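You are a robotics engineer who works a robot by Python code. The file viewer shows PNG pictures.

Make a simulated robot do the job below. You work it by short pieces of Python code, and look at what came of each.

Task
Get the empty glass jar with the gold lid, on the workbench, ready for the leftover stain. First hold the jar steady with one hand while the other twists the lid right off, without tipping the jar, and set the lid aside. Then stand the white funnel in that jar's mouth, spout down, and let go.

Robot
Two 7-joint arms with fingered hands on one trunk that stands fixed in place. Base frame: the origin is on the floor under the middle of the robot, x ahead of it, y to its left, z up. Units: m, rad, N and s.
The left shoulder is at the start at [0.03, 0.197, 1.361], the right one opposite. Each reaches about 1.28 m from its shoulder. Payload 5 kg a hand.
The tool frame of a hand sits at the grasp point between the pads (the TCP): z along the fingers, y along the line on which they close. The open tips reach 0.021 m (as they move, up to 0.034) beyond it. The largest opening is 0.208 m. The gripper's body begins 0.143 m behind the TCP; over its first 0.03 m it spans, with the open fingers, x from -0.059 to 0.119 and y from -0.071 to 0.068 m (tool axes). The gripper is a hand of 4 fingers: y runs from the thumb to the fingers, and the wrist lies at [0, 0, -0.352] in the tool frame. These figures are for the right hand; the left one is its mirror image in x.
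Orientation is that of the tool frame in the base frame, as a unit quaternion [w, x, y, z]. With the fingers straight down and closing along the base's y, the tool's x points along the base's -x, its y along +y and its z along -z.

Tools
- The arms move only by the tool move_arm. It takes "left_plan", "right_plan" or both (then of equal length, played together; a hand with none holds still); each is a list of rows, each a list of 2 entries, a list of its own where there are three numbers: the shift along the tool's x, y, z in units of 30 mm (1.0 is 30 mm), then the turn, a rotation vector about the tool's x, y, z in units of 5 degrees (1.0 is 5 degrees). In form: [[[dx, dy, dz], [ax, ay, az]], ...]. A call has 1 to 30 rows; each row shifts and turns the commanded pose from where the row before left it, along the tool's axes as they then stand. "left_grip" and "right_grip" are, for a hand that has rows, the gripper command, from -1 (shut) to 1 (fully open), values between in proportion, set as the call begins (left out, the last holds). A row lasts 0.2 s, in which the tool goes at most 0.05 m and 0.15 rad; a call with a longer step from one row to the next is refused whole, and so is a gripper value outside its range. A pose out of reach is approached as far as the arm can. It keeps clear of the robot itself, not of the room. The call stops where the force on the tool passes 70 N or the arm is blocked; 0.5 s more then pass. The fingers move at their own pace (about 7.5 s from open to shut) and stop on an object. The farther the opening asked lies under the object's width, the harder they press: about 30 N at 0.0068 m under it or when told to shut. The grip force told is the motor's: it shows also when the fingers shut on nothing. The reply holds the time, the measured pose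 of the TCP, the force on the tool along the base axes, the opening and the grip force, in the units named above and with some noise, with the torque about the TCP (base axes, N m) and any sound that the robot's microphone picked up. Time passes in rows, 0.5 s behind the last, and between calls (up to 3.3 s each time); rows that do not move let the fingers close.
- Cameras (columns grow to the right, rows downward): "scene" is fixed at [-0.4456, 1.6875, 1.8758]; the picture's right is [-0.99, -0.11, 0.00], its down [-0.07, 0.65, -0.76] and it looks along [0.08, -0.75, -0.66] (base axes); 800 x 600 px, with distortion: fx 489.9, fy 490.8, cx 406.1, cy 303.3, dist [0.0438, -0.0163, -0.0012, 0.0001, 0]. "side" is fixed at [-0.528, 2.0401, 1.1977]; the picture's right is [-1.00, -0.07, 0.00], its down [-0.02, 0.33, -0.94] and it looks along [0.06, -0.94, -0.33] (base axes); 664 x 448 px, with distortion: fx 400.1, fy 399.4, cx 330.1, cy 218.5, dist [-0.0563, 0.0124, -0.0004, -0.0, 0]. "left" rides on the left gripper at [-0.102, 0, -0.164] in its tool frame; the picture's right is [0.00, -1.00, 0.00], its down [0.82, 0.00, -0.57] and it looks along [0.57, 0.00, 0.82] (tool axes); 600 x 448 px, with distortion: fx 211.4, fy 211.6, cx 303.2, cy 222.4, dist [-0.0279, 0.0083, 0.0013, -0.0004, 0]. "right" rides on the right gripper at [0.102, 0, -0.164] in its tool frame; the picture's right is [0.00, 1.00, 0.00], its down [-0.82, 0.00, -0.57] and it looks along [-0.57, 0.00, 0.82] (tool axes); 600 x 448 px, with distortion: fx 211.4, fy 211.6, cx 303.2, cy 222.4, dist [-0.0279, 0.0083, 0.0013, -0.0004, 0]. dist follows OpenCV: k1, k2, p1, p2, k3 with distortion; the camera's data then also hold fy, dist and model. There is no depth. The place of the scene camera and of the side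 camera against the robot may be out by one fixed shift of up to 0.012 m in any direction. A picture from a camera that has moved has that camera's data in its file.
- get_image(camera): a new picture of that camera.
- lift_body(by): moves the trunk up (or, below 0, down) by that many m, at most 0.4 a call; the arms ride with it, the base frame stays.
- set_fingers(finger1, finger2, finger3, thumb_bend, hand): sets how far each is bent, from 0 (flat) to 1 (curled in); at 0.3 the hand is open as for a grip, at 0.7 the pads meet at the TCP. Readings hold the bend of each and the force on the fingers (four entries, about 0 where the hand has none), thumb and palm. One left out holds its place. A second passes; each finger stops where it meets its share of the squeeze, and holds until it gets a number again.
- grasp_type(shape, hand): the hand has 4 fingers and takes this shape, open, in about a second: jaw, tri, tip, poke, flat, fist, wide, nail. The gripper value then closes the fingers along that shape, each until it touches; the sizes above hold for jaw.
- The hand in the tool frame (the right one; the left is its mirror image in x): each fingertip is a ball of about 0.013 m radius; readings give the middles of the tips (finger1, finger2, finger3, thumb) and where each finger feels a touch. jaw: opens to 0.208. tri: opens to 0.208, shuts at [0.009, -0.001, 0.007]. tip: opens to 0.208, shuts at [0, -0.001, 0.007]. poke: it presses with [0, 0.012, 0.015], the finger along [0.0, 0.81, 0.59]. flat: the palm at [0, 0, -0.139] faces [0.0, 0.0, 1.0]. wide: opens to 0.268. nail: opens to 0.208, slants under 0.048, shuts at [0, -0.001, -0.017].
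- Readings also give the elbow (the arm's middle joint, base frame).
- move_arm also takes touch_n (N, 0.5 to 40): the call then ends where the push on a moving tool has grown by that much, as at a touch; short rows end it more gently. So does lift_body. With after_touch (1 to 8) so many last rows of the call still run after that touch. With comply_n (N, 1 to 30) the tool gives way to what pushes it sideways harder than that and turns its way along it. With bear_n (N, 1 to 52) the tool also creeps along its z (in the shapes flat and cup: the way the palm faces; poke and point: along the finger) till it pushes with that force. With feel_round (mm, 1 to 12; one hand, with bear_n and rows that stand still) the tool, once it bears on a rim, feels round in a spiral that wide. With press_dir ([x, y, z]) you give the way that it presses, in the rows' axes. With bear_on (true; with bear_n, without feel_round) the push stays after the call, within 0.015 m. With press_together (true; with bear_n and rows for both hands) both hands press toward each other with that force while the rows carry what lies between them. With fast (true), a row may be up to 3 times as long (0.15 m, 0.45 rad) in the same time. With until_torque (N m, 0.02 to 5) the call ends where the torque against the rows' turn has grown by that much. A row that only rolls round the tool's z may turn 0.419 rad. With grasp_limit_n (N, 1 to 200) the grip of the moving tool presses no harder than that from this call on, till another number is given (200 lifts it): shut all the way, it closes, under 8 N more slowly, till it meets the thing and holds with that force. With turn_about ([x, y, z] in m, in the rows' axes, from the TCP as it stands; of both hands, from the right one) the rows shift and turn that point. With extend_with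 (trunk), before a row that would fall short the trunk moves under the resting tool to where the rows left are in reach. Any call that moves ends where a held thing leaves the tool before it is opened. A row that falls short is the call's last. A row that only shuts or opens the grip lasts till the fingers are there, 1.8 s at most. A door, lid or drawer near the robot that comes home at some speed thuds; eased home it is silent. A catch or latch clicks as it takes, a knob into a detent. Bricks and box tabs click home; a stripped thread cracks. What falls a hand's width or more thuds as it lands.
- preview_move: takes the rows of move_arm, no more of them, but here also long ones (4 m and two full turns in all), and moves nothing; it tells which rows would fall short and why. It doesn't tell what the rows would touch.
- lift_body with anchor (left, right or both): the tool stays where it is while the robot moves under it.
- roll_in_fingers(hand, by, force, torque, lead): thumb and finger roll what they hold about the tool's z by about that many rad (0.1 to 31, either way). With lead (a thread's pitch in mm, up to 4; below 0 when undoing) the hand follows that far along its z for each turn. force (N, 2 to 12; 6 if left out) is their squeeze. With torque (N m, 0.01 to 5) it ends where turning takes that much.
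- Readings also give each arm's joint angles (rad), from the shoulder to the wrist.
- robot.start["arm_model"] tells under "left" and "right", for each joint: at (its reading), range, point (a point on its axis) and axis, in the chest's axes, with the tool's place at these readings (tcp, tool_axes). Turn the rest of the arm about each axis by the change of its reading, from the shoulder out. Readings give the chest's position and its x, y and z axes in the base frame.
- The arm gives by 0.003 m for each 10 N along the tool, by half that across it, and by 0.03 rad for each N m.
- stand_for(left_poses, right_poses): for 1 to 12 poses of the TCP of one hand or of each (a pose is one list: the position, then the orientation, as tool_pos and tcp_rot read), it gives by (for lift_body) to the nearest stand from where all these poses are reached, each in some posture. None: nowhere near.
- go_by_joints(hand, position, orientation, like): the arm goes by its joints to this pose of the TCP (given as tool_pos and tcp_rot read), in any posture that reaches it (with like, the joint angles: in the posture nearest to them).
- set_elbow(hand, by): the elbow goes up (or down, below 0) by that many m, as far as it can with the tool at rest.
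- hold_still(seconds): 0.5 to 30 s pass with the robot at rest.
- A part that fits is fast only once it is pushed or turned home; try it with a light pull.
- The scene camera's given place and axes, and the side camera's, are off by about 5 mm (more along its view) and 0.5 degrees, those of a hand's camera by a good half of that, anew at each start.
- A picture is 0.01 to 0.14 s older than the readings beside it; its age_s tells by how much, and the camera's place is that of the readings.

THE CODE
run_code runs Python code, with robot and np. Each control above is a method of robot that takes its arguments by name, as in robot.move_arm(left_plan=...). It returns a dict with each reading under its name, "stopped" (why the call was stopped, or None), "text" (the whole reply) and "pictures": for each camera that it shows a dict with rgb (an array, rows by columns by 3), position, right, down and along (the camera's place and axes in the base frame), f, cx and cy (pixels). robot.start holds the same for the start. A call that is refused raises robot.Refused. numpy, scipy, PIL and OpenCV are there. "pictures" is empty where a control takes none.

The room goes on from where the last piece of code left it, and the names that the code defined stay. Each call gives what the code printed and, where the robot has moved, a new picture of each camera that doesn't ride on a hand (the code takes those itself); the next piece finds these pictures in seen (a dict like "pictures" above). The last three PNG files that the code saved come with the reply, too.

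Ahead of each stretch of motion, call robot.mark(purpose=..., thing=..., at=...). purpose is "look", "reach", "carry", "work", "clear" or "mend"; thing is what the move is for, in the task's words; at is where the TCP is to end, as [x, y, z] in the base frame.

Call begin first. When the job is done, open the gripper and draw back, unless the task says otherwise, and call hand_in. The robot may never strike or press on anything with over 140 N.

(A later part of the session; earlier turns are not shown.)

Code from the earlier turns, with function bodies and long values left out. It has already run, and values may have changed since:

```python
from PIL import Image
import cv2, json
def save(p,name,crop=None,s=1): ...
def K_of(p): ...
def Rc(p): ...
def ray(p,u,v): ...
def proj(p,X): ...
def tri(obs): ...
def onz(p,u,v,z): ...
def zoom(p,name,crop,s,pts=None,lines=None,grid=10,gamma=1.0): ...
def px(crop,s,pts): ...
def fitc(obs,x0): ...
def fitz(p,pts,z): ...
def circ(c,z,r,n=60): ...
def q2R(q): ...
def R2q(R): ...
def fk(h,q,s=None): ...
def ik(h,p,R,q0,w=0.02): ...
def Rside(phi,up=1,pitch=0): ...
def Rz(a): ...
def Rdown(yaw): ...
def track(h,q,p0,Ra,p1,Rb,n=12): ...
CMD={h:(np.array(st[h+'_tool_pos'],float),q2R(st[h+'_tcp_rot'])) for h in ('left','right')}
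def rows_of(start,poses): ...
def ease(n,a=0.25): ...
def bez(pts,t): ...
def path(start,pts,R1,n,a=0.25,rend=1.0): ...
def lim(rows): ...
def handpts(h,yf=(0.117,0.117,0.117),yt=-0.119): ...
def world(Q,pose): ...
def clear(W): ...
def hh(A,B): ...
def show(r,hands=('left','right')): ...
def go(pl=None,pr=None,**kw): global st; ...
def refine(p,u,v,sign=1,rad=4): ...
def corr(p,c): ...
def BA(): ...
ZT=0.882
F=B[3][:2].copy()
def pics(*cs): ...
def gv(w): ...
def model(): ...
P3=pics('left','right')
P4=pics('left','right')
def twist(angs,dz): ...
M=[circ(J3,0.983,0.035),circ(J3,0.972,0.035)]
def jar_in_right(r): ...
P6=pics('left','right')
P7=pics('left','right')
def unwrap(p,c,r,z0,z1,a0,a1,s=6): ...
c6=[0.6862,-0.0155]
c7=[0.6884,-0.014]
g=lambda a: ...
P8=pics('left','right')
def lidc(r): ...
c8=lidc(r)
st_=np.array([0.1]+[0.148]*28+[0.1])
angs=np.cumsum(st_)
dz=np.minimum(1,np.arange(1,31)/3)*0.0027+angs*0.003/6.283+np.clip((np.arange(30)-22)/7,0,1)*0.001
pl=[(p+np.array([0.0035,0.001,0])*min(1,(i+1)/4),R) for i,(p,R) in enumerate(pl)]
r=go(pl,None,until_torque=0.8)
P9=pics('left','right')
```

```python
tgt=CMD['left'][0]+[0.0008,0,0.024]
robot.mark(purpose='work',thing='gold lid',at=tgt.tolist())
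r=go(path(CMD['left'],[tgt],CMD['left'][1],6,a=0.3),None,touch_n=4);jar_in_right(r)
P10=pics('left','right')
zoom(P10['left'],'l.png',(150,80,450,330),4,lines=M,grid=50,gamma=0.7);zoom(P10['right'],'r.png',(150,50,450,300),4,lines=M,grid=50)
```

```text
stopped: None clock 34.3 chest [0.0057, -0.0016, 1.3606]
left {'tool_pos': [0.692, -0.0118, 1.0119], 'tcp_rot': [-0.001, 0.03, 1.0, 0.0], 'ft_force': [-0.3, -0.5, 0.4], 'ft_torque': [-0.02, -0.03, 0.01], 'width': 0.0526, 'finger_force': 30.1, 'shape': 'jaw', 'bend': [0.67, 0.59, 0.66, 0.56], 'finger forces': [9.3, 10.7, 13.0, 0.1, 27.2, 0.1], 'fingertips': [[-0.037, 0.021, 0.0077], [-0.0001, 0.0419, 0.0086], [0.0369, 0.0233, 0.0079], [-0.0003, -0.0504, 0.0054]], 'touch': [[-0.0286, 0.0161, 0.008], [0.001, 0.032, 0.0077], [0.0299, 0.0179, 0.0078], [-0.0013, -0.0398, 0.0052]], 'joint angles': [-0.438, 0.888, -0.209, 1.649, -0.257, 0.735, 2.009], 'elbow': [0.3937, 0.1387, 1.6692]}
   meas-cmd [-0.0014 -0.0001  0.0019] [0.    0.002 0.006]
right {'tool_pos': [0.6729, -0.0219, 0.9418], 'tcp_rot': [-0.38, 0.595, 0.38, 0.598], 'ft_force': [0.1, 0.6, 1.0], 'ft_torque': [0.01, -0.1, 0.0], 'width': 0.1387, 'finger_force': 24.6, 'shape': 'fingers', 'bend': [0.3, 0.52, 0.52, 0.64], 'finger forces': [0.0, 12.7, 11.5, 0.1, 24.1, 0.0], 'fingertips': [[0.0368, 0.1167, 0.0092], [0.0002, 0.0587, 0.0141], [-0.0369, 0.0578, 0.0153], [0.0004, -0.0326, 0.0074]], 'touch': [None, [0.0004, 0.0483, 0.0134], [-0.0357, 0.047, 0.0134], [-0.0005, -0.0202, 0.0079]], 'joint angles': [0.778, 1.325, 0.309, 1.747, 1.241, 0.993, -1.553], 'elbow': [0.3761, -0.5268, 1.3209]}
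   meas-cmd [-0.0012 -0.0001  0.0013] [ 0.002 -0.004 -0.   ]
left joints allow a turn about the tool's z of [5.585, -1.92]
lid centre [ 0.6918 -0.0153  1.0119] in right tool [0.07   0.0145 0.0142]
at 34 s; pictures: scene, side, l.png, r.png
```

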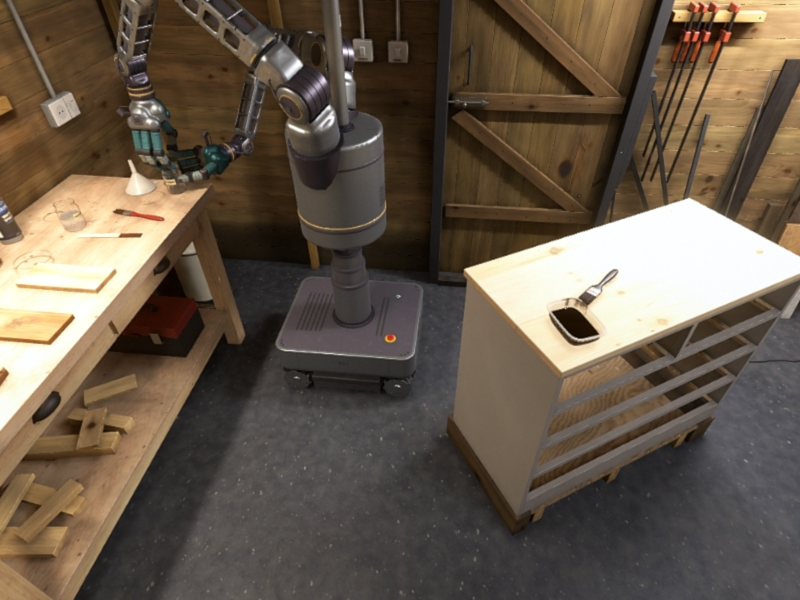

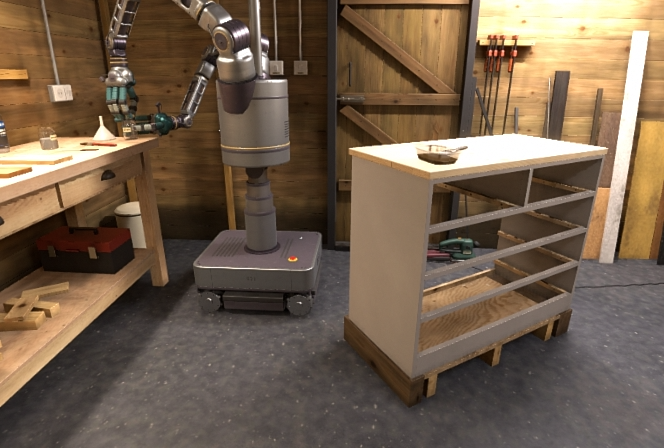

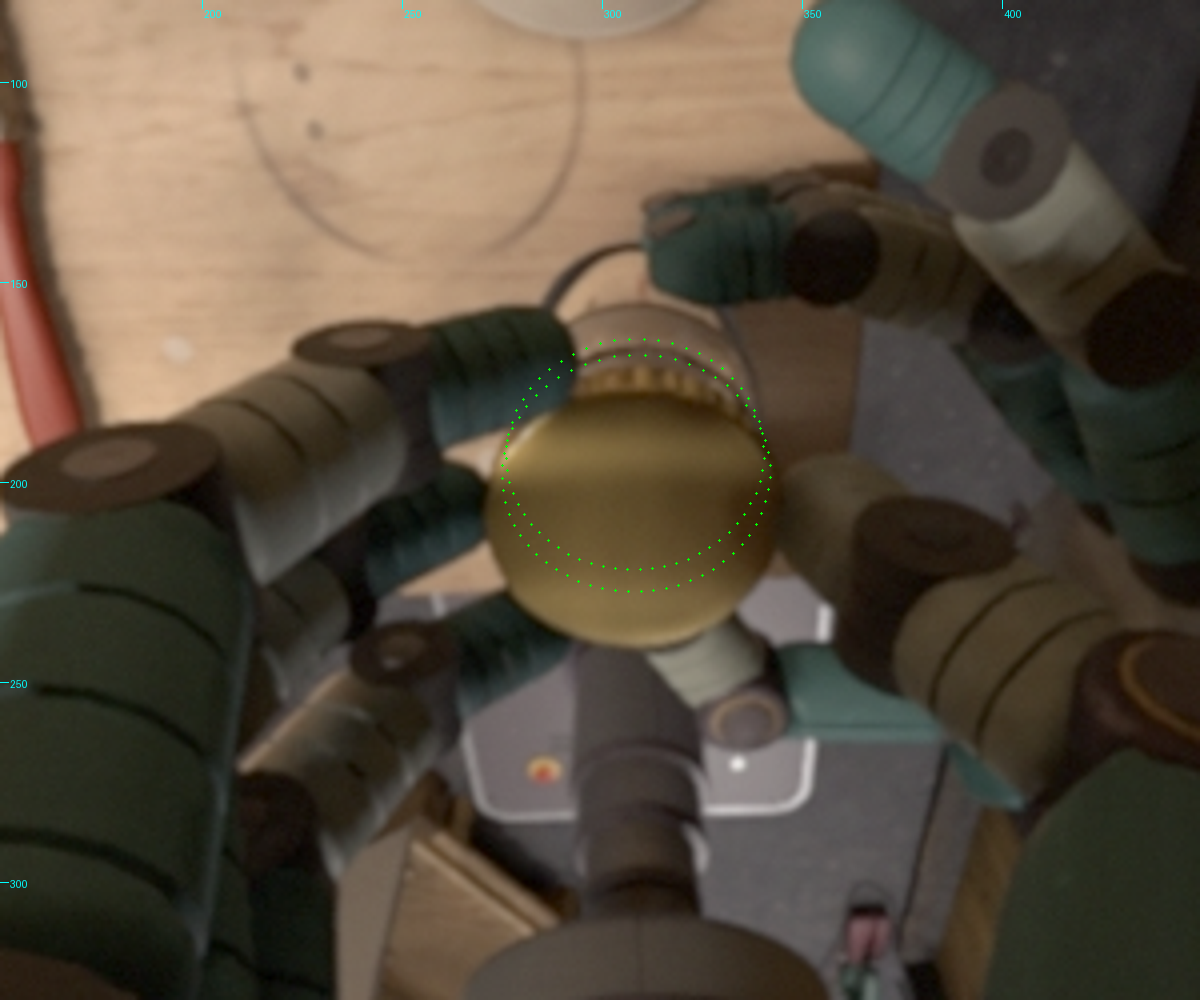

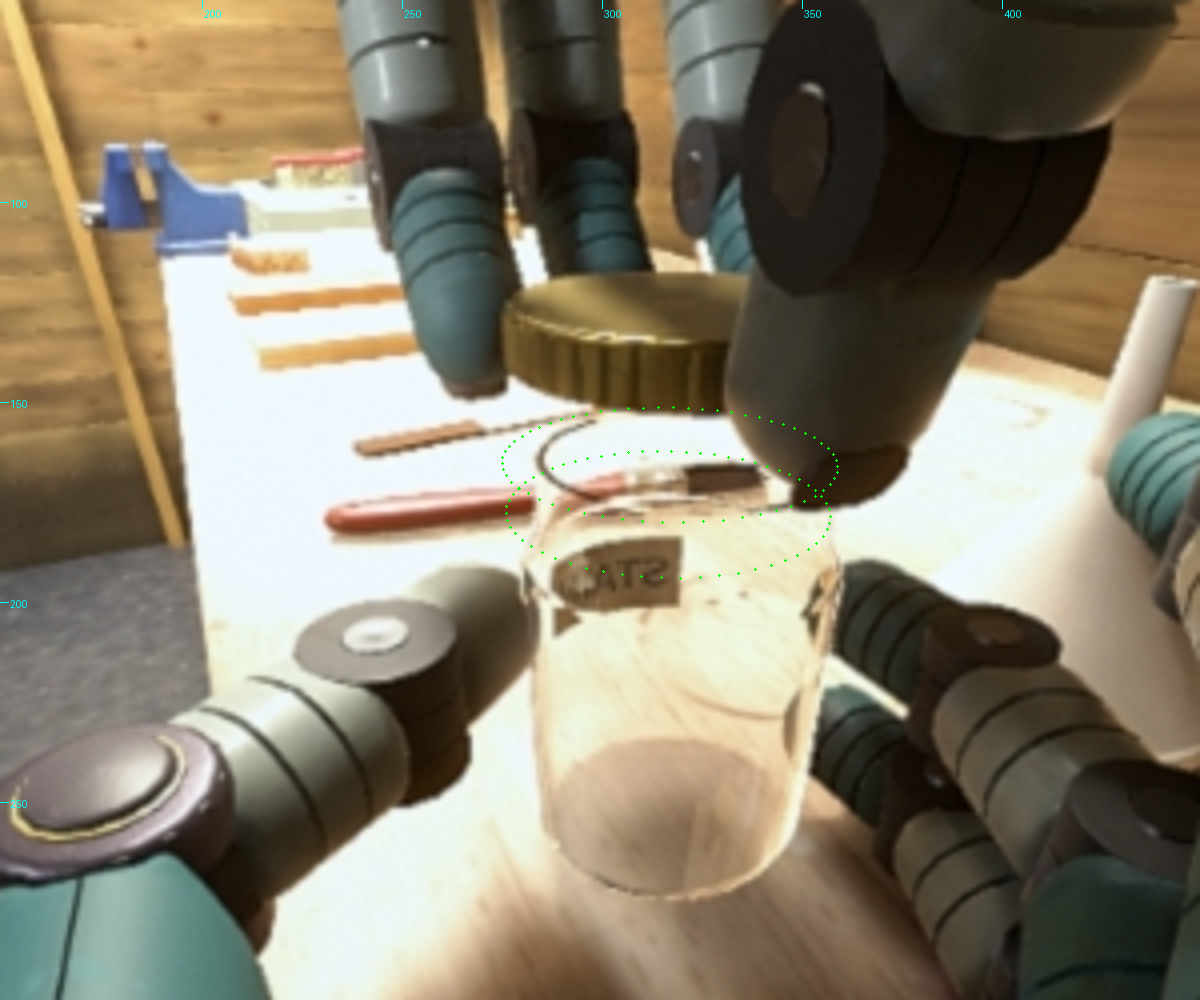

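```python
J=np.array([0.6905,-0.0165])
def handpts(h,yf=(0.117,0.117,0.117),yt=-0.119):
    sg=1 if h=='right' else -1;Q=[]
    def chain(x,P,rad):
        for (a,b),ra in zip(zip(P,P[1:]),rad):
            for t in np.linspace(0,1,5):Q.append([x,a[0]+(b[0]-a[0])*t,a[1]+(b[1]-a[1])*t,ra])
    for x,y in zip((0.037,0,-0.037),yf):
        k=min(0.118,y+0.065);chain(sg*x,[(0.058,-0.135),(k,-0.07),(y+(k-y)*0.45,-0.02),(y,0.009)],(0.019,0.017,0.014))
    k=max(-0.115,yt-0.065);chain(0,[(-0.05,-0.13),(k,-0.068),(yt+(k-yt)*0.4,-0.024),(yt,0.006)],(0.021,0.019,0.016))
    for x in(-0.043,0,0.043):
        for y in(-0.055,0,0.055):
            for z in(-0.16,-0.2):Q.append([x,y,z,0.02])
    Q.append([sg*0.1,0,-0.168,0.027])
    for z in(-0.25,-0.3,-0.352):Q.append([0,0,z,0.06])
    return np.array(Q)
LP=np.array([0.680,0.100,0.9045])
pl=path(CMD['left'],[[0.69,0.02,1.06],[0.68,0.105,1.05],[0.68,0.10,0.99],LP],Rdown(-np.pi/2),18,a=0.25,rend=0.85)
print(lim(rows_of(CMD['left'],pl)))
A=world(handpts('right',(0.117,0.058,0.058),-0.033),CMD['right'])
for b in pl:
    Bq=world(handpts('left',(0.021,0.042,0.023),-0.05),b);print(b[0].round(3),clear(Bq),hh(A,Bq))
print(robot.preview_move(left_plan=rows_of(CMD['left'],pl))['text'])
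```

```text
(np.float64(0.018709577096623436), np.float64(0.1199784456161773))
[ 0.693 -0.009  1.013] [0.108 0.005 0.086] 0.038
[ 0.693 -0.005  1.019] [0.114 0.01  0.086] 0.046
[0.692 0.003 1.026] [0.121 0.017 0.087] 0.056
[0.69  0.015 1.033] [0.128 0.024 0.09 ] 0.063
[0.689 0.028 1.037] [0.132 0.028 0.094] 0.062
[0.687 0.041 1.039] [0.134 0.029 0.099] 0.061
[0.686 0.053 1.037] [0.132 0.03  0.104] 0.061
[0.685 0.065 1.033] [0.128 0.032 0.106] 0.061
[0.683 0.075 1.026] [0.121 0.037 0.106] 0.061
[0.682 0.083 1.016] [0.111 0.036 0.105] 0.062
[0.681 0.09  1.004] [0.099 0.033 0.102] 0.062
[0.681 0.095 0.99 ] [0.085 0.033 0.097] 0.064
[0.68  0.098 0.974] [0.069 0.032 0.086] 0.062
[0.68  0.099 0.955] [0.05  0.03  0.077] 0.056
[0.68  0.1   0.937] [0.032 0.03  0.075] 0.056
[0.68  0.1   0.921] [0.016 0.03  0.075] 0.06
[0.68  0.1   0.911] [0.006 0.03  0.071] 0.064
[0.68  0.1   0.904] [-0.001  0.03   0.068] 0.066
every row is in reach
left fingertips at the last pose, as now bent (base frame): [[0.7, 0.063, 0.899], [0.72, 0.1, 0.899], [0.702, 0.137, 0.899], [0.627, 0.099, 0.902]]
at 34 s; pictures: scene, side
```

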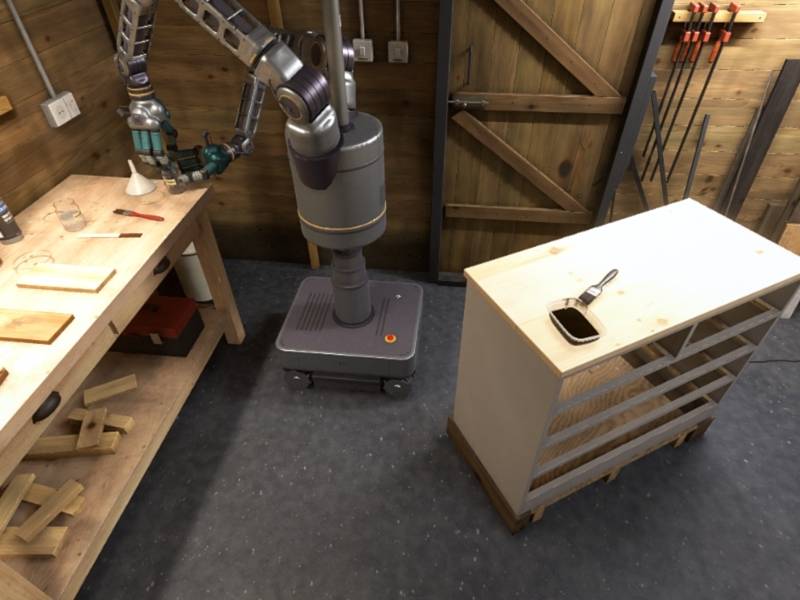

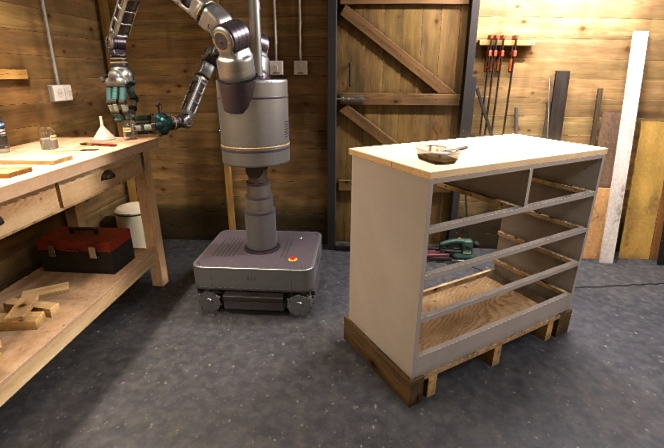

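```python
robot.mark(purpose='carry',thing='gold lid',at=LP.tolist())
r=go(pl,None)
P11=pics('left','right')
zoom(P11['left'],'l.png',(0,0,600,448),2,grid=50,gamma=0.7);zoom(P11['right'],'r.png',(170,80,470,300),4,grid=50,gamma=1.3)
```

```text
stopped: None clock 39.1 chest [0.0061, -0.0003, 1.3611]
left {'tool_pos': [0.6788, 0.0992, 0.907], 'tcp_rot': [-0.002, 0.705, 0.709, 0.002], 'ft_force': [0.2, 0.1, 0.5], 'ft_torque': [-0.01, 0.02, 0.01], 'width': 0.0526, 'finger_force': 30.1, 'shape': 'jaw', 'bend': [0.67, 0.59, 0.66, 0.56], 'finger forces': [9.2, 10.7, 12.8, 0.0, 27.3, 0.0], 'fingertips': [[-0.037, 0.021, 0.0077], [-0.0001, 0.0419, 0.0086], [0.0369, 0.0233, 0.0079], [-0.0003, -0.0504, 0.0054]], 'touch': [[-0.0279, 0.0156, 0.0074], [0.0003, 0.0317, 0.008], [0.03, 0.0179, 0.0079], [-0.0012, -0.0394, 0.0052]], 'joint angles': [-0.052, 0.935, 0.049, 1.747, -0.728, 0.613, 0.721], 'elbow': [0.4396, 0.26, 1.6066]}
   meas-cmd [-0.0012 -0.0008  0.0025] [0.006 0.    0.006]
right {'tool_pos': [0.6729, -0.0218, 0.9417], 'tcp_rot': [-0.38, 0.595, 0.381, 0.597], 'ft_force': [-0.2, -0.4, 1.3], 'ft_torque': [0.04, -0.1, 0.0], 'width': 0.1387, 'finger_force': 24.0, 'shape': 'fingers', 'bend': [0.3, 0.52, 0.52, 0.64], 'finger forces': [0.0, 12.7, 11.5, 0.0, 24.2, 0.0], 'fingertips': [[0.0368, 0.1167, 0.0092], [0.0002, 0.0587, 0.0141], [-0.0369, 0.0578, 0.0153], [0.0004, -0.0326, 0.0074]], 'touch': [None, [-0.0001, 0.049, 0.0139], [-0.036, 0.047, 0.0135], [0.0, -0.021, 0.0077]], 'joint angles': [0.778, 1.328, 0.307, 1.745, 1.241, 0.993, -1.553], 'elbow': [0.3765, -0.5262, 1.3211]}
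   meas-cmd [-0.0012 -0.      0.0012] [ 0.    -0.003  0.002]
left joints allow a turn about the tool's z of [4.014, -3.665]
at 39 s; pictures: scene, side, l.png, r.png
```

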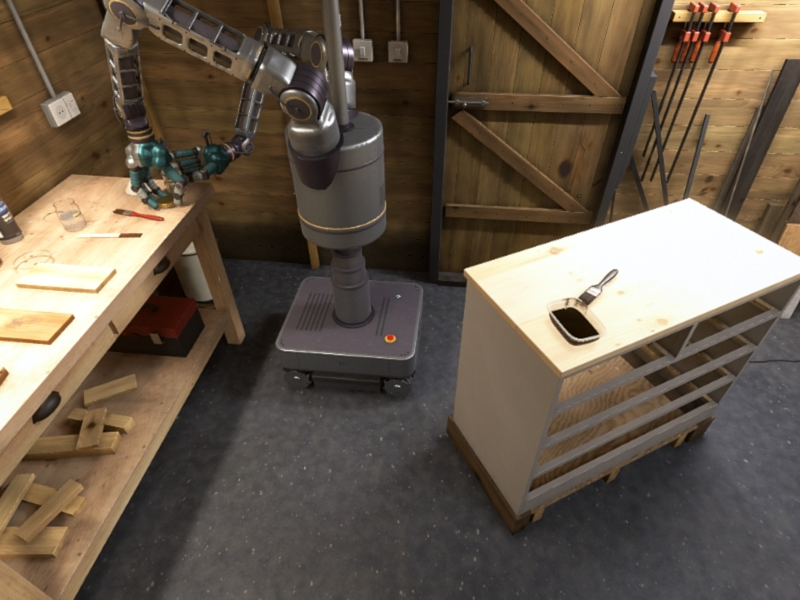

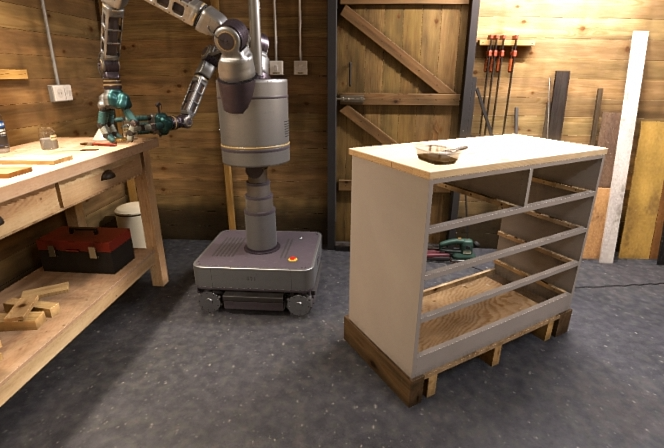

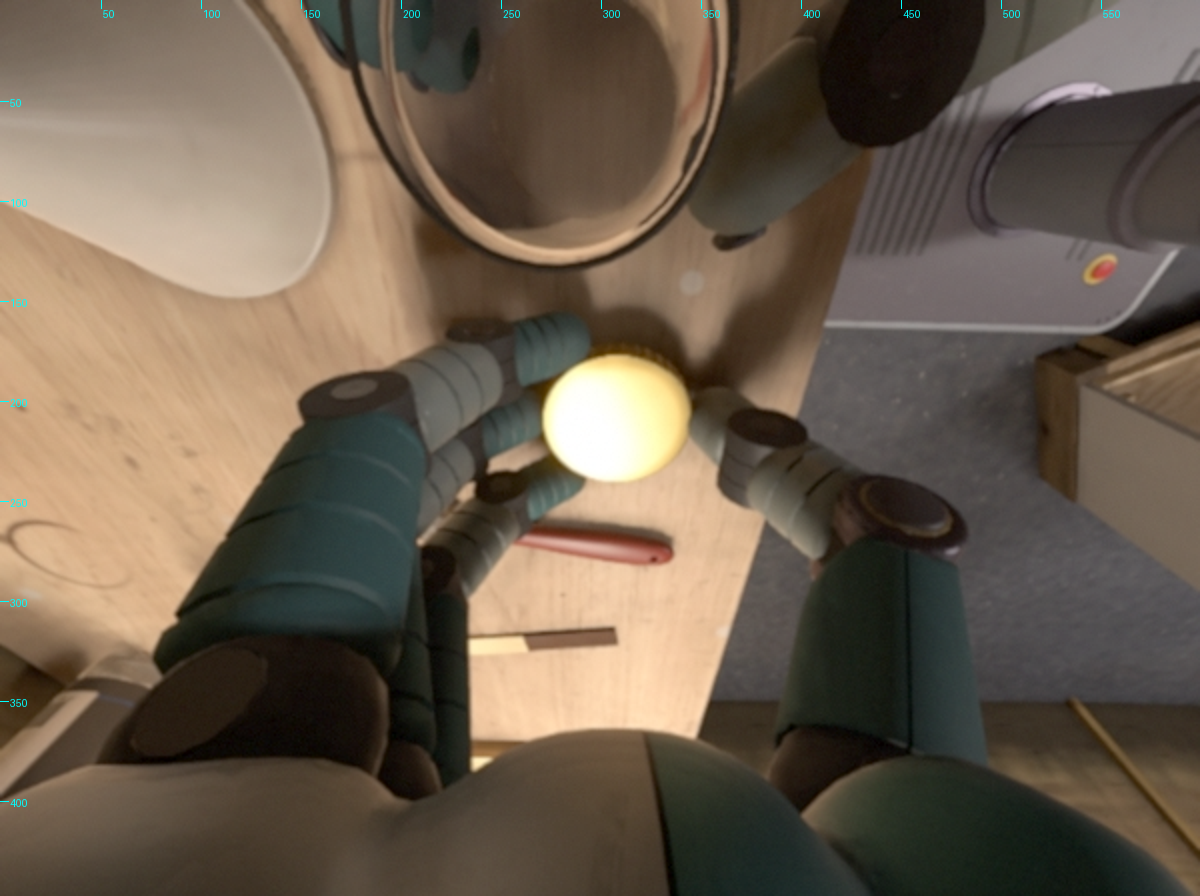

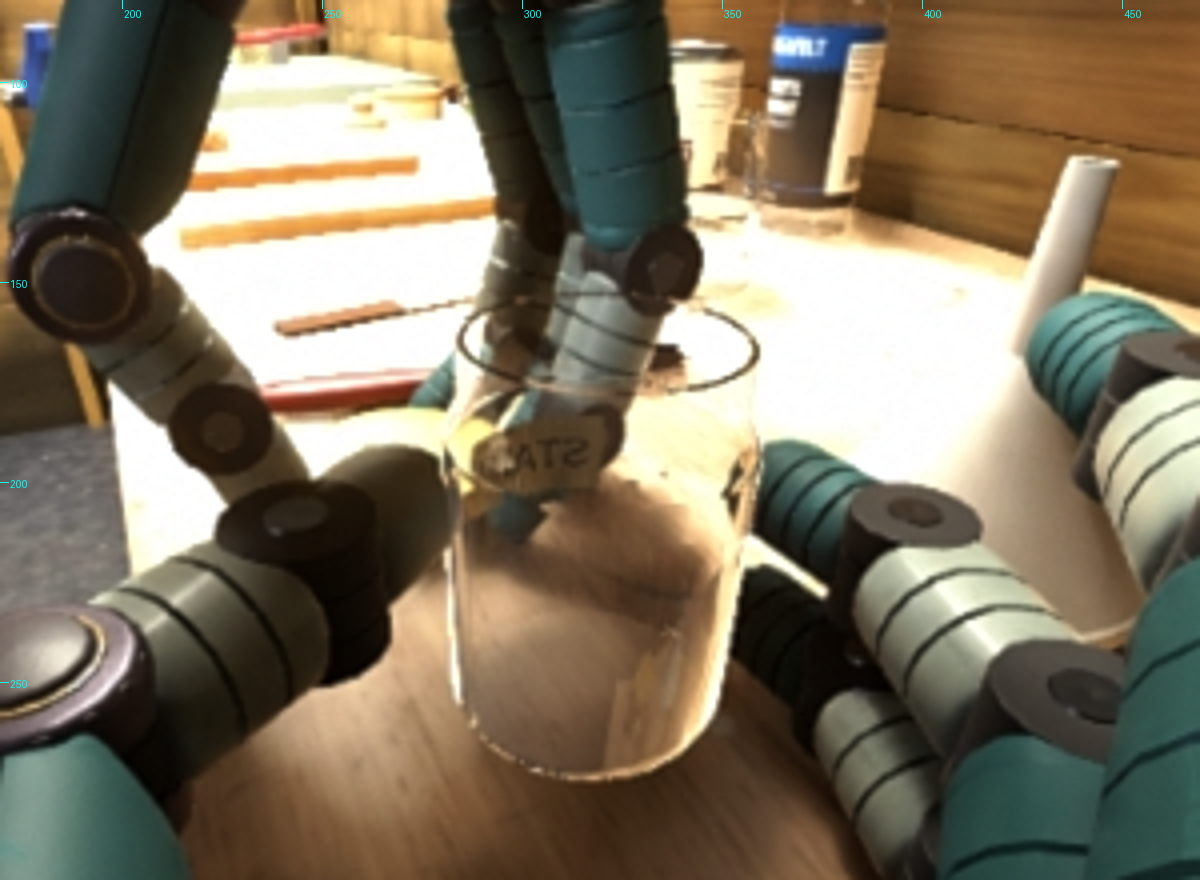

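```python
LP2=LP-[0,0,0.002]
robot.mark(purpose='carry',thing='gold lid',at=LP2.tolist())
r=go([(LP2,CMD['left'][1])],None)
robot.mark(purpose='clear',thing='gold lid',at=LP2.tolist())
r=go([CMD['left']],None,left_grip=gv(0.088))
robot.mark(purpose='clear',thing='empty glass jar',at=CMD['right'][0].tolist())
r=robot.grasp_type(shape='tip',hand='right');st=r;show(r)
P12=pics('left','right')
M=[circ(J,0.982,0.03),circ(J,ZT,0.034),circ(F,ZT,0.0574),circ(F,1.006,0.0065,12)]
zoom(P12['left'],'l.png',(0,0,600,448),2,grid=50,gamma=0.7,lines=M);zoom(P12['right'],'r.png',(200,80,500,300),4,grid=50,gamma=1.3,lines=M)
```

```text
stopped: None clock 39.8 chest [0.0061, -0.0003, 1.3611]
left {'tool_pos': [0.6788, 0.0993, 0.904], 'tcp_rot': [-0.002, 0.705, 0.709, 0.002], 'ft_force': [0.7, 0.8, 0.0], 'ft_torque': [0.0, 0.01, -0.01], 'width': 0.0526, 'finger_force': 30.2, 'shape': 'jaw', 'bend': [0.67, 0.59, 0.66, 0.56], 'finger forces': [9.2, 10.6, 12.9, 0.1, 27.2, 0.0], 'fingertips': [[-0.037, 0.021, 0.0077], [-0.0001, 0.0419, 0.0086], [0.0369, 0.0233, 0.0079], [-0.0003, -0.0504, 0.0054]], 'touch': [[-0.0274, 0.0167, 0.0086], [0.0015, 0.0318, 0.0078], [0.0304, 0.0178, 0.0085], [-0.0014, -0.0393, 0.005]], 'joint angles': [-0.052, 0.937, 0.049, 1.747, -0.728, 0.611, 0.721], 'elbow': [0.443, 0.2578, 1.6038]}
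   meas-cmd [-0.0012 -0.0007  0.0015] [0.006 0.    0.006]
right {'tool_pos': [0.6729, -0.0218, 0.9417], 'tcp_rot': [-0.38, 0.596, 0.38, 0.597], 'ft_force': [-0.3, -0.6, 0.5], 'ft_torque': [0.02, -0.1, 0.01], 'width': 0.1387, 'finger_force': 24.7, 'shape': 'fingers', 'bend': [0.3, 0.52, 0.52, 0.64], 'finger forces': [0.1, 12.8, 11.7, 0.0, 24.2, 0.0], 'fingertips': [[0.0368, 0.1167, 0.0092], [0.0002, 0.0587, 0.0141], [-0.0369, 0.0578, 0.0153], [0.0004, -0.0326, 0.0074]], 'touch': [None, [0.0002, 0.049, 0.0136], [-0.0366, 0.0467, 0.0141], [-0.0001, -0.0208, 0.008]], 'joint angles': [0.778, 1.328, 0.307, 1.745, 1.241, 0.995, -1.553], 'elbow': [0.3765, -0.5262, 1.3211]}
   meas-cmd [-0.0012 -0.      0.0012] [ 0.001 -0.001 -0.   ]
left joints allow a turn about the tool's z of [4.014, -3.665]
stopped: None clock 41.6 chest [0.0061, -0.0003, 1.3611]
left {'tool_pos': [0.6787, 0.0993, 0.9042], 'tcp_rot': [-0.002, 0.705, 0.709, 0.002], 'ft_force': [-0.4, -0.9, 0.0], 'mean force': [0.22, 0.19, 0.07], 'ft_torque': [0.05, 0.0, -0.01], 'width': 0.0887, 'finger_force': 0.1, 'shape': 'jaw', 'bend': [0.53, 0.53, 0.53, 0.53], 'finger forces': [0.0, 0.0, 0.1, 0.0, 0.0, 0.2], 'fingertips': [[-0.0369, 0.0568, 0.0074], [0.0002, 0.0574, 0.0085], [0.0372, 0.0565, 0.0072], [0.0001, -0.0601, 0.0061]], 'joint angles': [-0.052, 0.937, 0.049, 1.747, -0.728, 0.611, 0.721], 'elbow': [0.4424, 0.2598, 1.6033]}
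   meas-cmd [-0.0013 -0.0007  0.0017] [0.006 0.    0.006]
right {'tool_pos': [0.6729, -0.0219, 0.9417], 'tcp_rot': [-0.38, 0.595, 0.38, 0.597], 'ft_force': [0.1, -0.7, 0.6], 'mean force': [-0.08, 0.2, 0.76], 'ft_torque': [0.02, -0.08, 0.0], 'width': 0.1387, 'finger_force': 24.2, 'shape': 'fingers', 'bend': [0.3, 0.52, 0.52, 0.64], 'finger forces': [0.0, 12.8, 11.6, 0.0, 24.3, 0.1], 'fingertips': [[0.0368, 0.1167, 0.0092], [0.0002, 0.0587, 0.0141], [-0.0369, 0.0578, 0.0153], [0.0004, -0.0326, 0.0074]], 'touch': [None, [0.0004, 0.0493, 0.0142], [-0.0355, 0.0475, 0.0136], [0.0003, -0.021, 0.0079]], 'joint angles': [0.778, 1.328, 0.307, 1.744, 1.241, 0.995, -1.553], 'elbow': [0.3765, -0.5262, 1.3211]}
   meas-cmd [-0.0012 -0.0001  0.0012] [ 0.002 -0.002  0.001]
left joints allow a turn about the tool's z of [4.014, -3.665]
stopped: None clock 42.5 chest [0.0061, -0.0003, 1.3611]
left {'tool_pos': [0.6787, 0.0993, 0.9042], 'tcp_rot': [-0.002, 0.705, 0.709, 0.002], 'ft_force': [-0.5, 1.0, 0.3], 'ft_torque': [0.02, -0.04, -0.02], 'width': 0.0882, 'finger_force': 0.0, 'shape': 'jaw', 'bend': [0.53, 0.53, 0.53, 0.53], 'finger forces': [0.1, 0.0, 0.1, 0.0, 0.0, 0.0], 'fingertips': [[-0.0369, 0.0568, 0.0074], [0.0002, 0.0574, 0.0085], [0.0372, 0.0565, 0.0072], [0.0001, -0.0601, 0.0061]], 'joint angles': [-0.052, 0.937, 0.049, 1.747, -0.728, 0.611, 0.721], 'elbow': [0.4424, 0.2598, 1.6033]}
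   meas-cmd [-0.0013 -0.0007  0.0017] [0.006 0.    0.006]
right {'tool_pos': [0.6728, -0.0219, 0.9416], 'tcp_rot': [-0.379, 0.596, 0.379, 0.598], 'ft_force': [0.0, -0.1, 0.0], 'ft_torque': [-0.02, 0.0, -0.04], 'width': 0.1993, 'finger_force': 0.0, 'shape': 'tip', 'bend': [0.01, 0.3, 0.08, 0.32], 'finger forces': [0.0, 0.0, 0.0, 0.1, 0.1, 0.0], 'fingertips': [[0.0358, 0.1617, -0.0178], [-0.0005, 0.1165, 0.0091], [-0.0374, 0.1516, -0.01], [0.0001, -0.1125, 0.0082]], 'joint angles': [0.778, 1.326, 0.307, 1.745, 1.243, 0.993, -1.553], 'elbow': [0.3765, -0.5262, 1.3211]}
   meas-cmd [-0.0013 -0.0001  0.0011] [ 0.002 -0.002 -0.003]
at 43 s; pictures: scene, side, l.png, r.png
```

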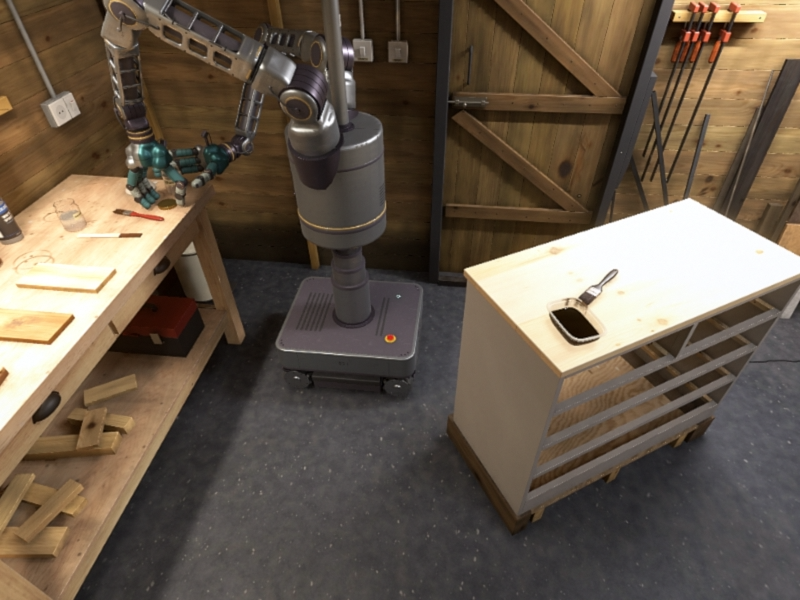

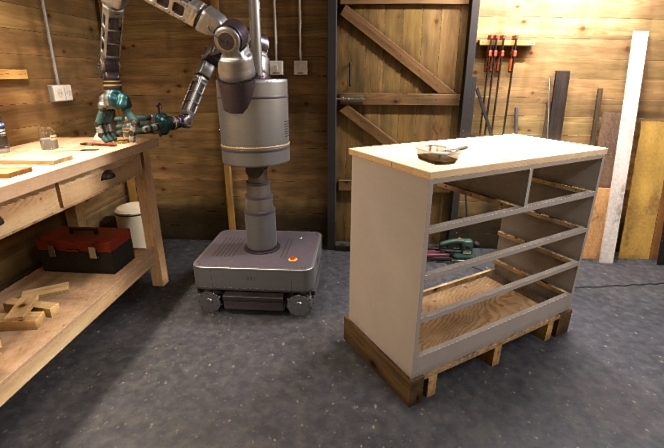

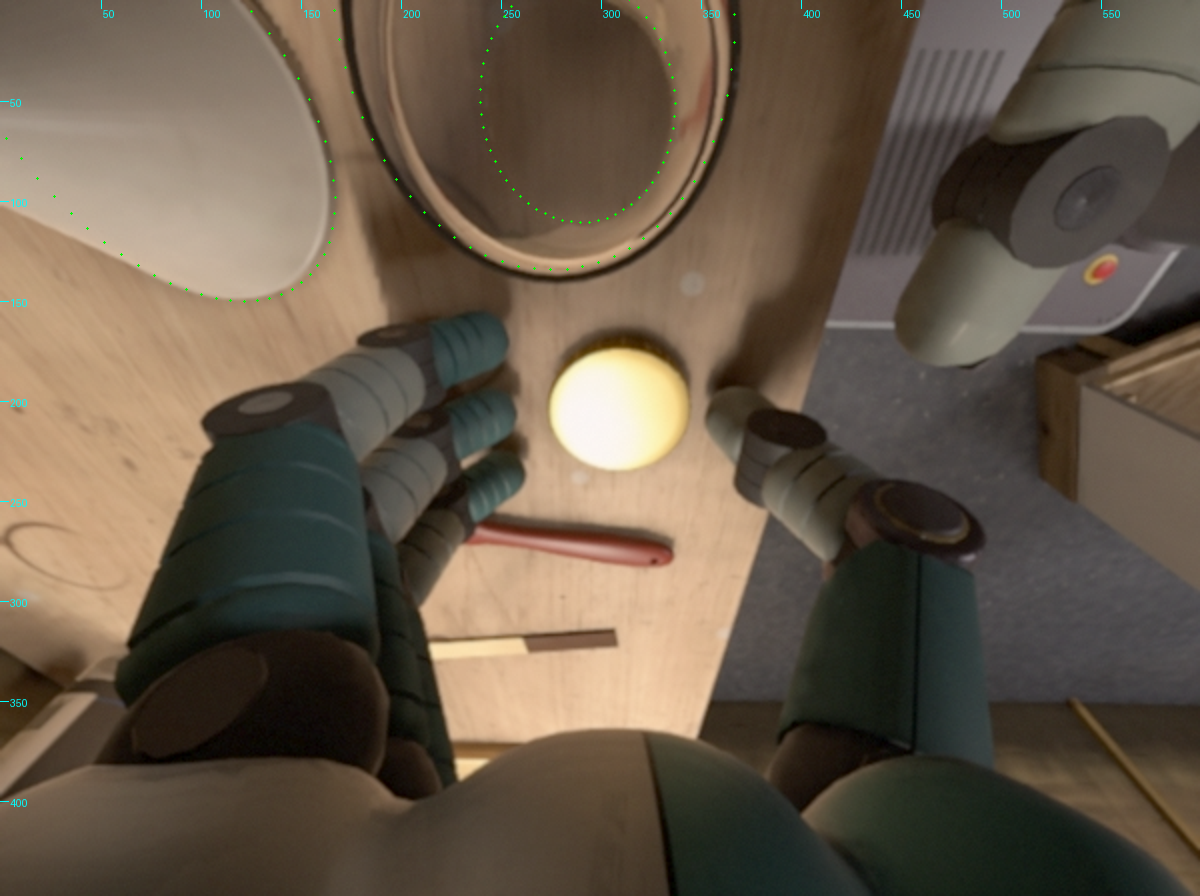

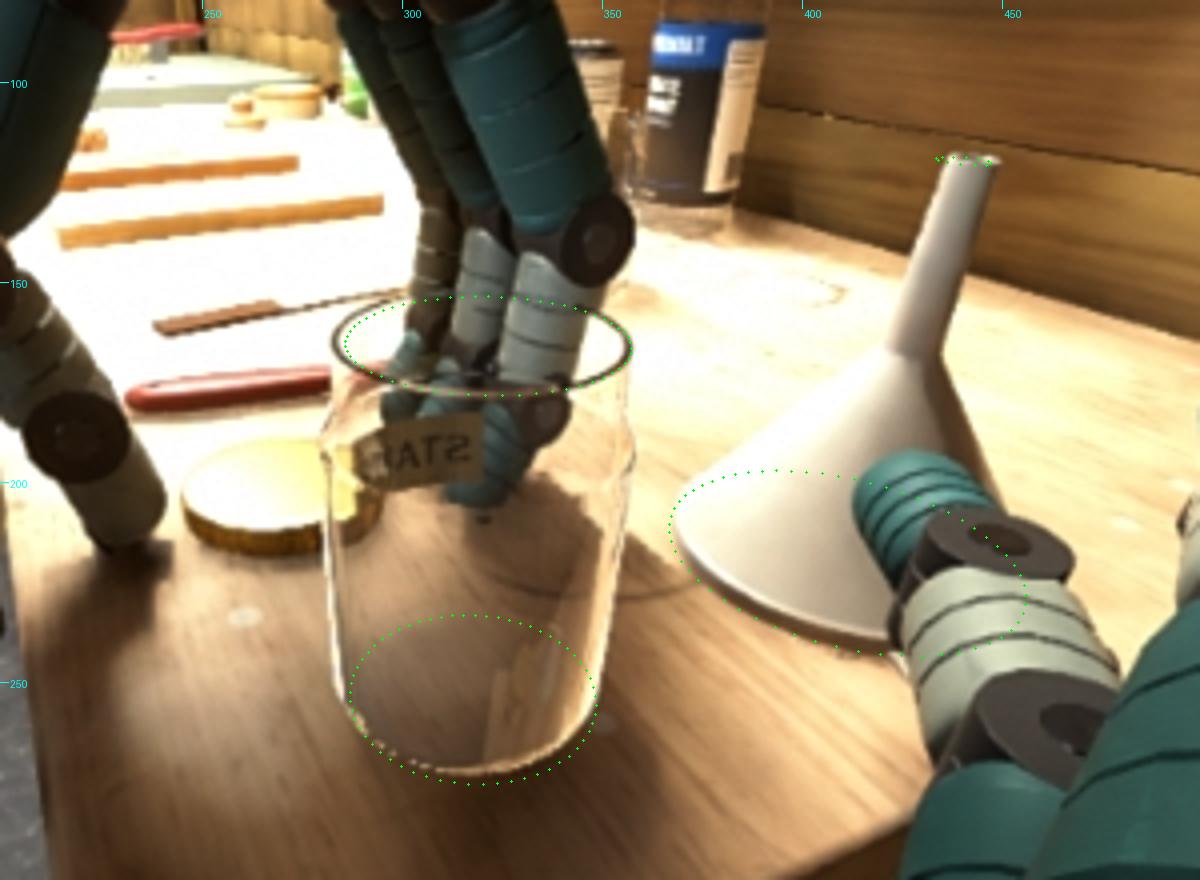

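```python
rimL=px((0,0),2,[(346,10),(352,70),(378,145),(420,208),(480,256),(555,278),(620,264),(675,222),(715,155),(734,80),(735,20)])
rimR=px((200,80),4,[(334,342),(345,320),(375,305),(345,365),(385,383),(440,393),(500,393),(560,387),(610,370),(632,346),(615,322)])
x,sd=fitc([(P12['left'],rimL),(P12['right'],rimR)],[0.69,-0.016,0.982,0.03]);print(x,sd)
J=x[:2].copy();ZR=x[2]
def on_axis(p,u,v,c):
    o,d=ray(p,u,v);t=((c-o[:2])@d[:2])/(d[:2]@d[:2]);X=o+t*d;n=np.array([d[1],-d[0]])/np.linalg.norm(d[:2]);return round(float((X[:2]-c)@n),4),round(X[2],4)
for nm,q in dict(tipL=(946,160),tipR=(999,160),neckL=(887,347),neckR=(944,355),cone=(780,422),rimL=(673,515)).items(): print(nm,on_axis(P12['right'],*px((200,80),4,[q])[0],F))
def tippts(w):
    Q=handpts('right',(0.1,w/2+0.013,0.1),-w/2-0.015)
    for k,x in((0,0.037),(30,-0.037)):
        for i,t in enumerate(np.linspace(0,1,15)):Q[k+i]=[x,0.058+0.106*t+0.012*np.sin(np.pi*t),-0.135+0.116*t-0.012*np.sin(np.pi*t),0.019-0.005*t]
    return Q
PH2=np.radians(97);RF=Rside(PH2,1);zF=RF[:,2]
GF=np.r_[F,0.971]-0.006*zF
preF=GF-0.03*zF+[0,0,0.004]
n=24
pR=path(CMD['right'],[[0.655,-0.11,0.975],[0.76,-0.15,1.0],[0.85,-0.13,0.99],preF],RF,n,a=0.2,rend=0.85)
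WL=np.array([0.69,0.17,1.17])
pL=path(CMD['left'],[[0.68,0.10,1.03],[0.68,0.11,1.1],WL],Rdown(-np.pi/2),16,a=0.3);pL=pL+[pL[-1]]*(n-16)
print(lim(rows_of(CMD['right'],pR)),lim(rows_of(CMD['left'],pL)))
q=np.array(st['right_joint angles'])
for i,(a,b) in enumerate(zip(pR,pL)):
    wl=min(0.145,0.088+0.0056*(i+1));Bq=world(handpts('left',[wl/2+0.013]*3,-wl/2-0.015),b)
    o=[]
    for w in (0.208,max(0.045,0.208-0.0056*(i+1)),max(0.045,0.208-0.009*(i+1))):
        A=world(tippts(w),a);o.append(clear(A))
    q,e=ik('right',a[0],a[1],q)
    print(a[0].round(3),*o,clear(Bq),hh(A,Bq),fk('right',q)[2][3].round(2))
print(q)
print(robot.preview_move(left_plan=rows_of(CMD['left'],pL),right_plan=rows_of(CMD['right'],pR))['text'])
```

```text
[ 0.6892 -0.0157  0.9825  0.0306] 0.0008853136648001058
tipL (-0.0042, np.float64(1.006))
tipR (0.008, np.float64(1.007))
neckL (-0.0044, np.float64(0.9538))
neckR (0.011, np.float64(0.9544))
cone (-0.0289, np.float64(0.9244))
rimL (-0.0568, np.float64(0.8846))
(np.float64(0.015162405864452774), np.float64(0.031999925170255454)) (np.float64(0.025166958484893354), np.float64(2.220446049250313e-16))
[ 0.673 -0.026  0.942] [0.013 0.057 0.039] [0.013 0.054 0.04 ] [0.013 0.052 0.04 ] [0.005 0.043 0.048] 0.04 [ 0.38 -0.52  1.32]
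[ 0.672 -0.034  0.945] [0.018 0.059 0.045] [0.018 0.054 0.046] [0.018 0.05  0.046] [0.019 0.045 0.055] 0.051 [ 0.38 -0.53  1.33]
[ 0.672 -0.044  0.95 ] [0.026 0.064 0.052] [0.026 0.056 0.054] [0.026 0.051 0.054] [0.038 0.047 0.056] 0.067 [ 0.38 -0.53  1.33]
[ 0.674 -0.057  0.955] [0.036 0.072 0.06 ] [0.036 0.061 0.063] [0.036 0.055 0.064] [0.061 0.049 0.062] 0.087 [ 0.38 -0.52  1.34]
[ 0.679 -0.07   0.961] [0.046 0.069 0.068] [0.046 0.056 0.07 ] [0.046 0.049 0.073] [0.086 0.052 0.072] 0.107 [ 0.39 -0.52  1.35]
[ 0.685 -0.082  0.966] [0.055 0.066 0.074] [0.055 0.052 0.076] [0.055 0.043 0.079] [0.11  0.058 0.08 ] 0.128 [ 0.39 -0.52  1.35]
[ 0.694 -0.092  0.971] [0.062 0.063 0.079] [0.062 0.047 0.081] [0.062 0.039 0.083] [0.132 0.07  0.089] 0.15 [ 0.39 -0.51  1.36]
[ 0.705 -0.101  0.975] [0.068 0.059 0.084] [0.068 0.043 0.085] [0.068 0.035 0.087] [0.153 0.086 0.101] 0.173 [ 0.4  -0.5   1.35]
[ 0.717 -0.108  0.979] [0.072 0.056 0.088] [0.072 0.04  0.087] [0.072 0.033 0.089] [0.172 0.104 0.111] 0.19 [ 0.41 -0.5   1.35]
[ 0.729 -0.114  0.982] [0.075 0.052 0.091] [0.075 0.038 0.088] [0.075 0.033 0.09 ] [0.191 0.123 0.124] 0.205 [ 0.41 -0.49  1.34]
[ 0.743 -0.118  0.984] [0.076 0.05  0.094] [0.076 0.038 0.089] [0.076 0.035 0.09 ] [0.209 0.141 0.139] 0.221 [ 0.42 -0.48  1.33]
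[ 0.756 -0.12   0.986] [0.075 0.047 0.096] [0.075 0.039 0.089] [0.075 0.039 0.088] [0.227 0.16  0.156] 0.235 [ 0.43 -0.46  1.32]
[ 0.77  -0.121  0.987] [0.073 0.045 0.098] [0.073 0.041 0.087] [0.073 0.045 0.085] [0.242 0.177 0.172] 0.248 [ 0.44 -0.45  1.31]
[ 0.783 -0.12   0.988] [0.07  0.044 0.1  ] [0.07  0.043 0.085] [0.07  0.051 0.082] [0.253 0.191 0.185] 0.259 [ 0.44 -0.43  1.29]
[ 0.796 -0.117  0.988] [0.066 0.043 0.101] [0.066 0.047 0.082] [0.066 0.057 0.077] [0.261 0.201 0.194] 0.265 [ 0.45 -0.41  1.26]
[ 0.807 -0.113  0.988] [0.061 0.041 0.102] [0.061 0.05  0.079] [0.061 0.064 0.072] [0.265 0.206 0.199] 0.267 [ 0.45 -0.38  1.23]
[ 0.818 -0.107  0.987] [0.056 0.039 0.101] [0.056 0.053 0.074] [0.056 0.07  0.066] [0.265 0.206 0.199] 0.263 [ 0.45 -0.34  1.18]
[ 0.827 -0.099  0.985] [0.052 0.037 0.1  ] [0.052 0.055 0.069] [0.052 0.075 0.058] [0.265 0.206 0.199] 0.259 [ 0.45 -0.33  1.17]
[ 0.835 -0.089  0.983] [0.05  0.033 0.098] [0.05  0.057 0.063] [0.05  0.077 0.05 ] [0.265 0.206 0.199] 0.254 [ 0.45 -0.32  1.17]
[ 0.84  -0.078  0.981] [0.047 0.025 0.097] [0.047 0.056 0.057] [0.047 0.075 0.042] [0.265 0.206 0.199] 0.247 [ 0.46 -0.32  1.17]
[ 0.843 -0.066  0.979] [0.045 0.016 0.095] [0.045 0.054 0.05 ] [0.045 0.069 0.035] [0.265 0.206 0.199] 0.24 [ 0.46 -0.31  1.17]
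[ 0.844 -0.056  0.977] [0.043 0.008 0.093] [0.043 0.052 0.043] [0.043 0.064 0.028] [0.265 0.206 0.199] 0.235 [ 0.46 -0.3   1.17]
[ 0.844 -0.049  0.976] [0.041 0.003 0.091] [0.041 0.048 0.038] [0.041 0.059 0.024] [0.265 0.206 0.199] 0.23 [ 0.46 -0.3   1.17]
[ 0.844 -0.045  0.975] [ 0.04  -0.001  0.09 ] [0.04  0.047 0.034] [0.04  0.057 0.022] [0.265 0.206 0.199] 0.228 [ 0.46 -0.3   1.17]
[ 0.3776  1.7931  0.1784  0.1868  0.8629  1.7767 -0.5154]
right hand would fall short: row 18, 19, 20 (row 18: the arm is stretched; short by 0.011 m and 0.035 rad; the last pose is in reach with the trunk moved by -0.1 m; with extend_with the robot looks for a place from which the rows are in reach)
left fingertips at the last pose, as now bent (base frame): [[0.745, 0.132, 1.165], [0.744, 0.169, 1.164], [0.743, 0.206, 1.165], [0.627, 0.169, 1.167]]
right fingertips at the last pose, as now bent (base frame): [[1.009, -0.045, 1.014], [0.958, -0.022, 0.977], [1.003, -0.04, 0.94], [0.726, -0.052, 0.977]]
at 43 s; pictures: scene, side
```

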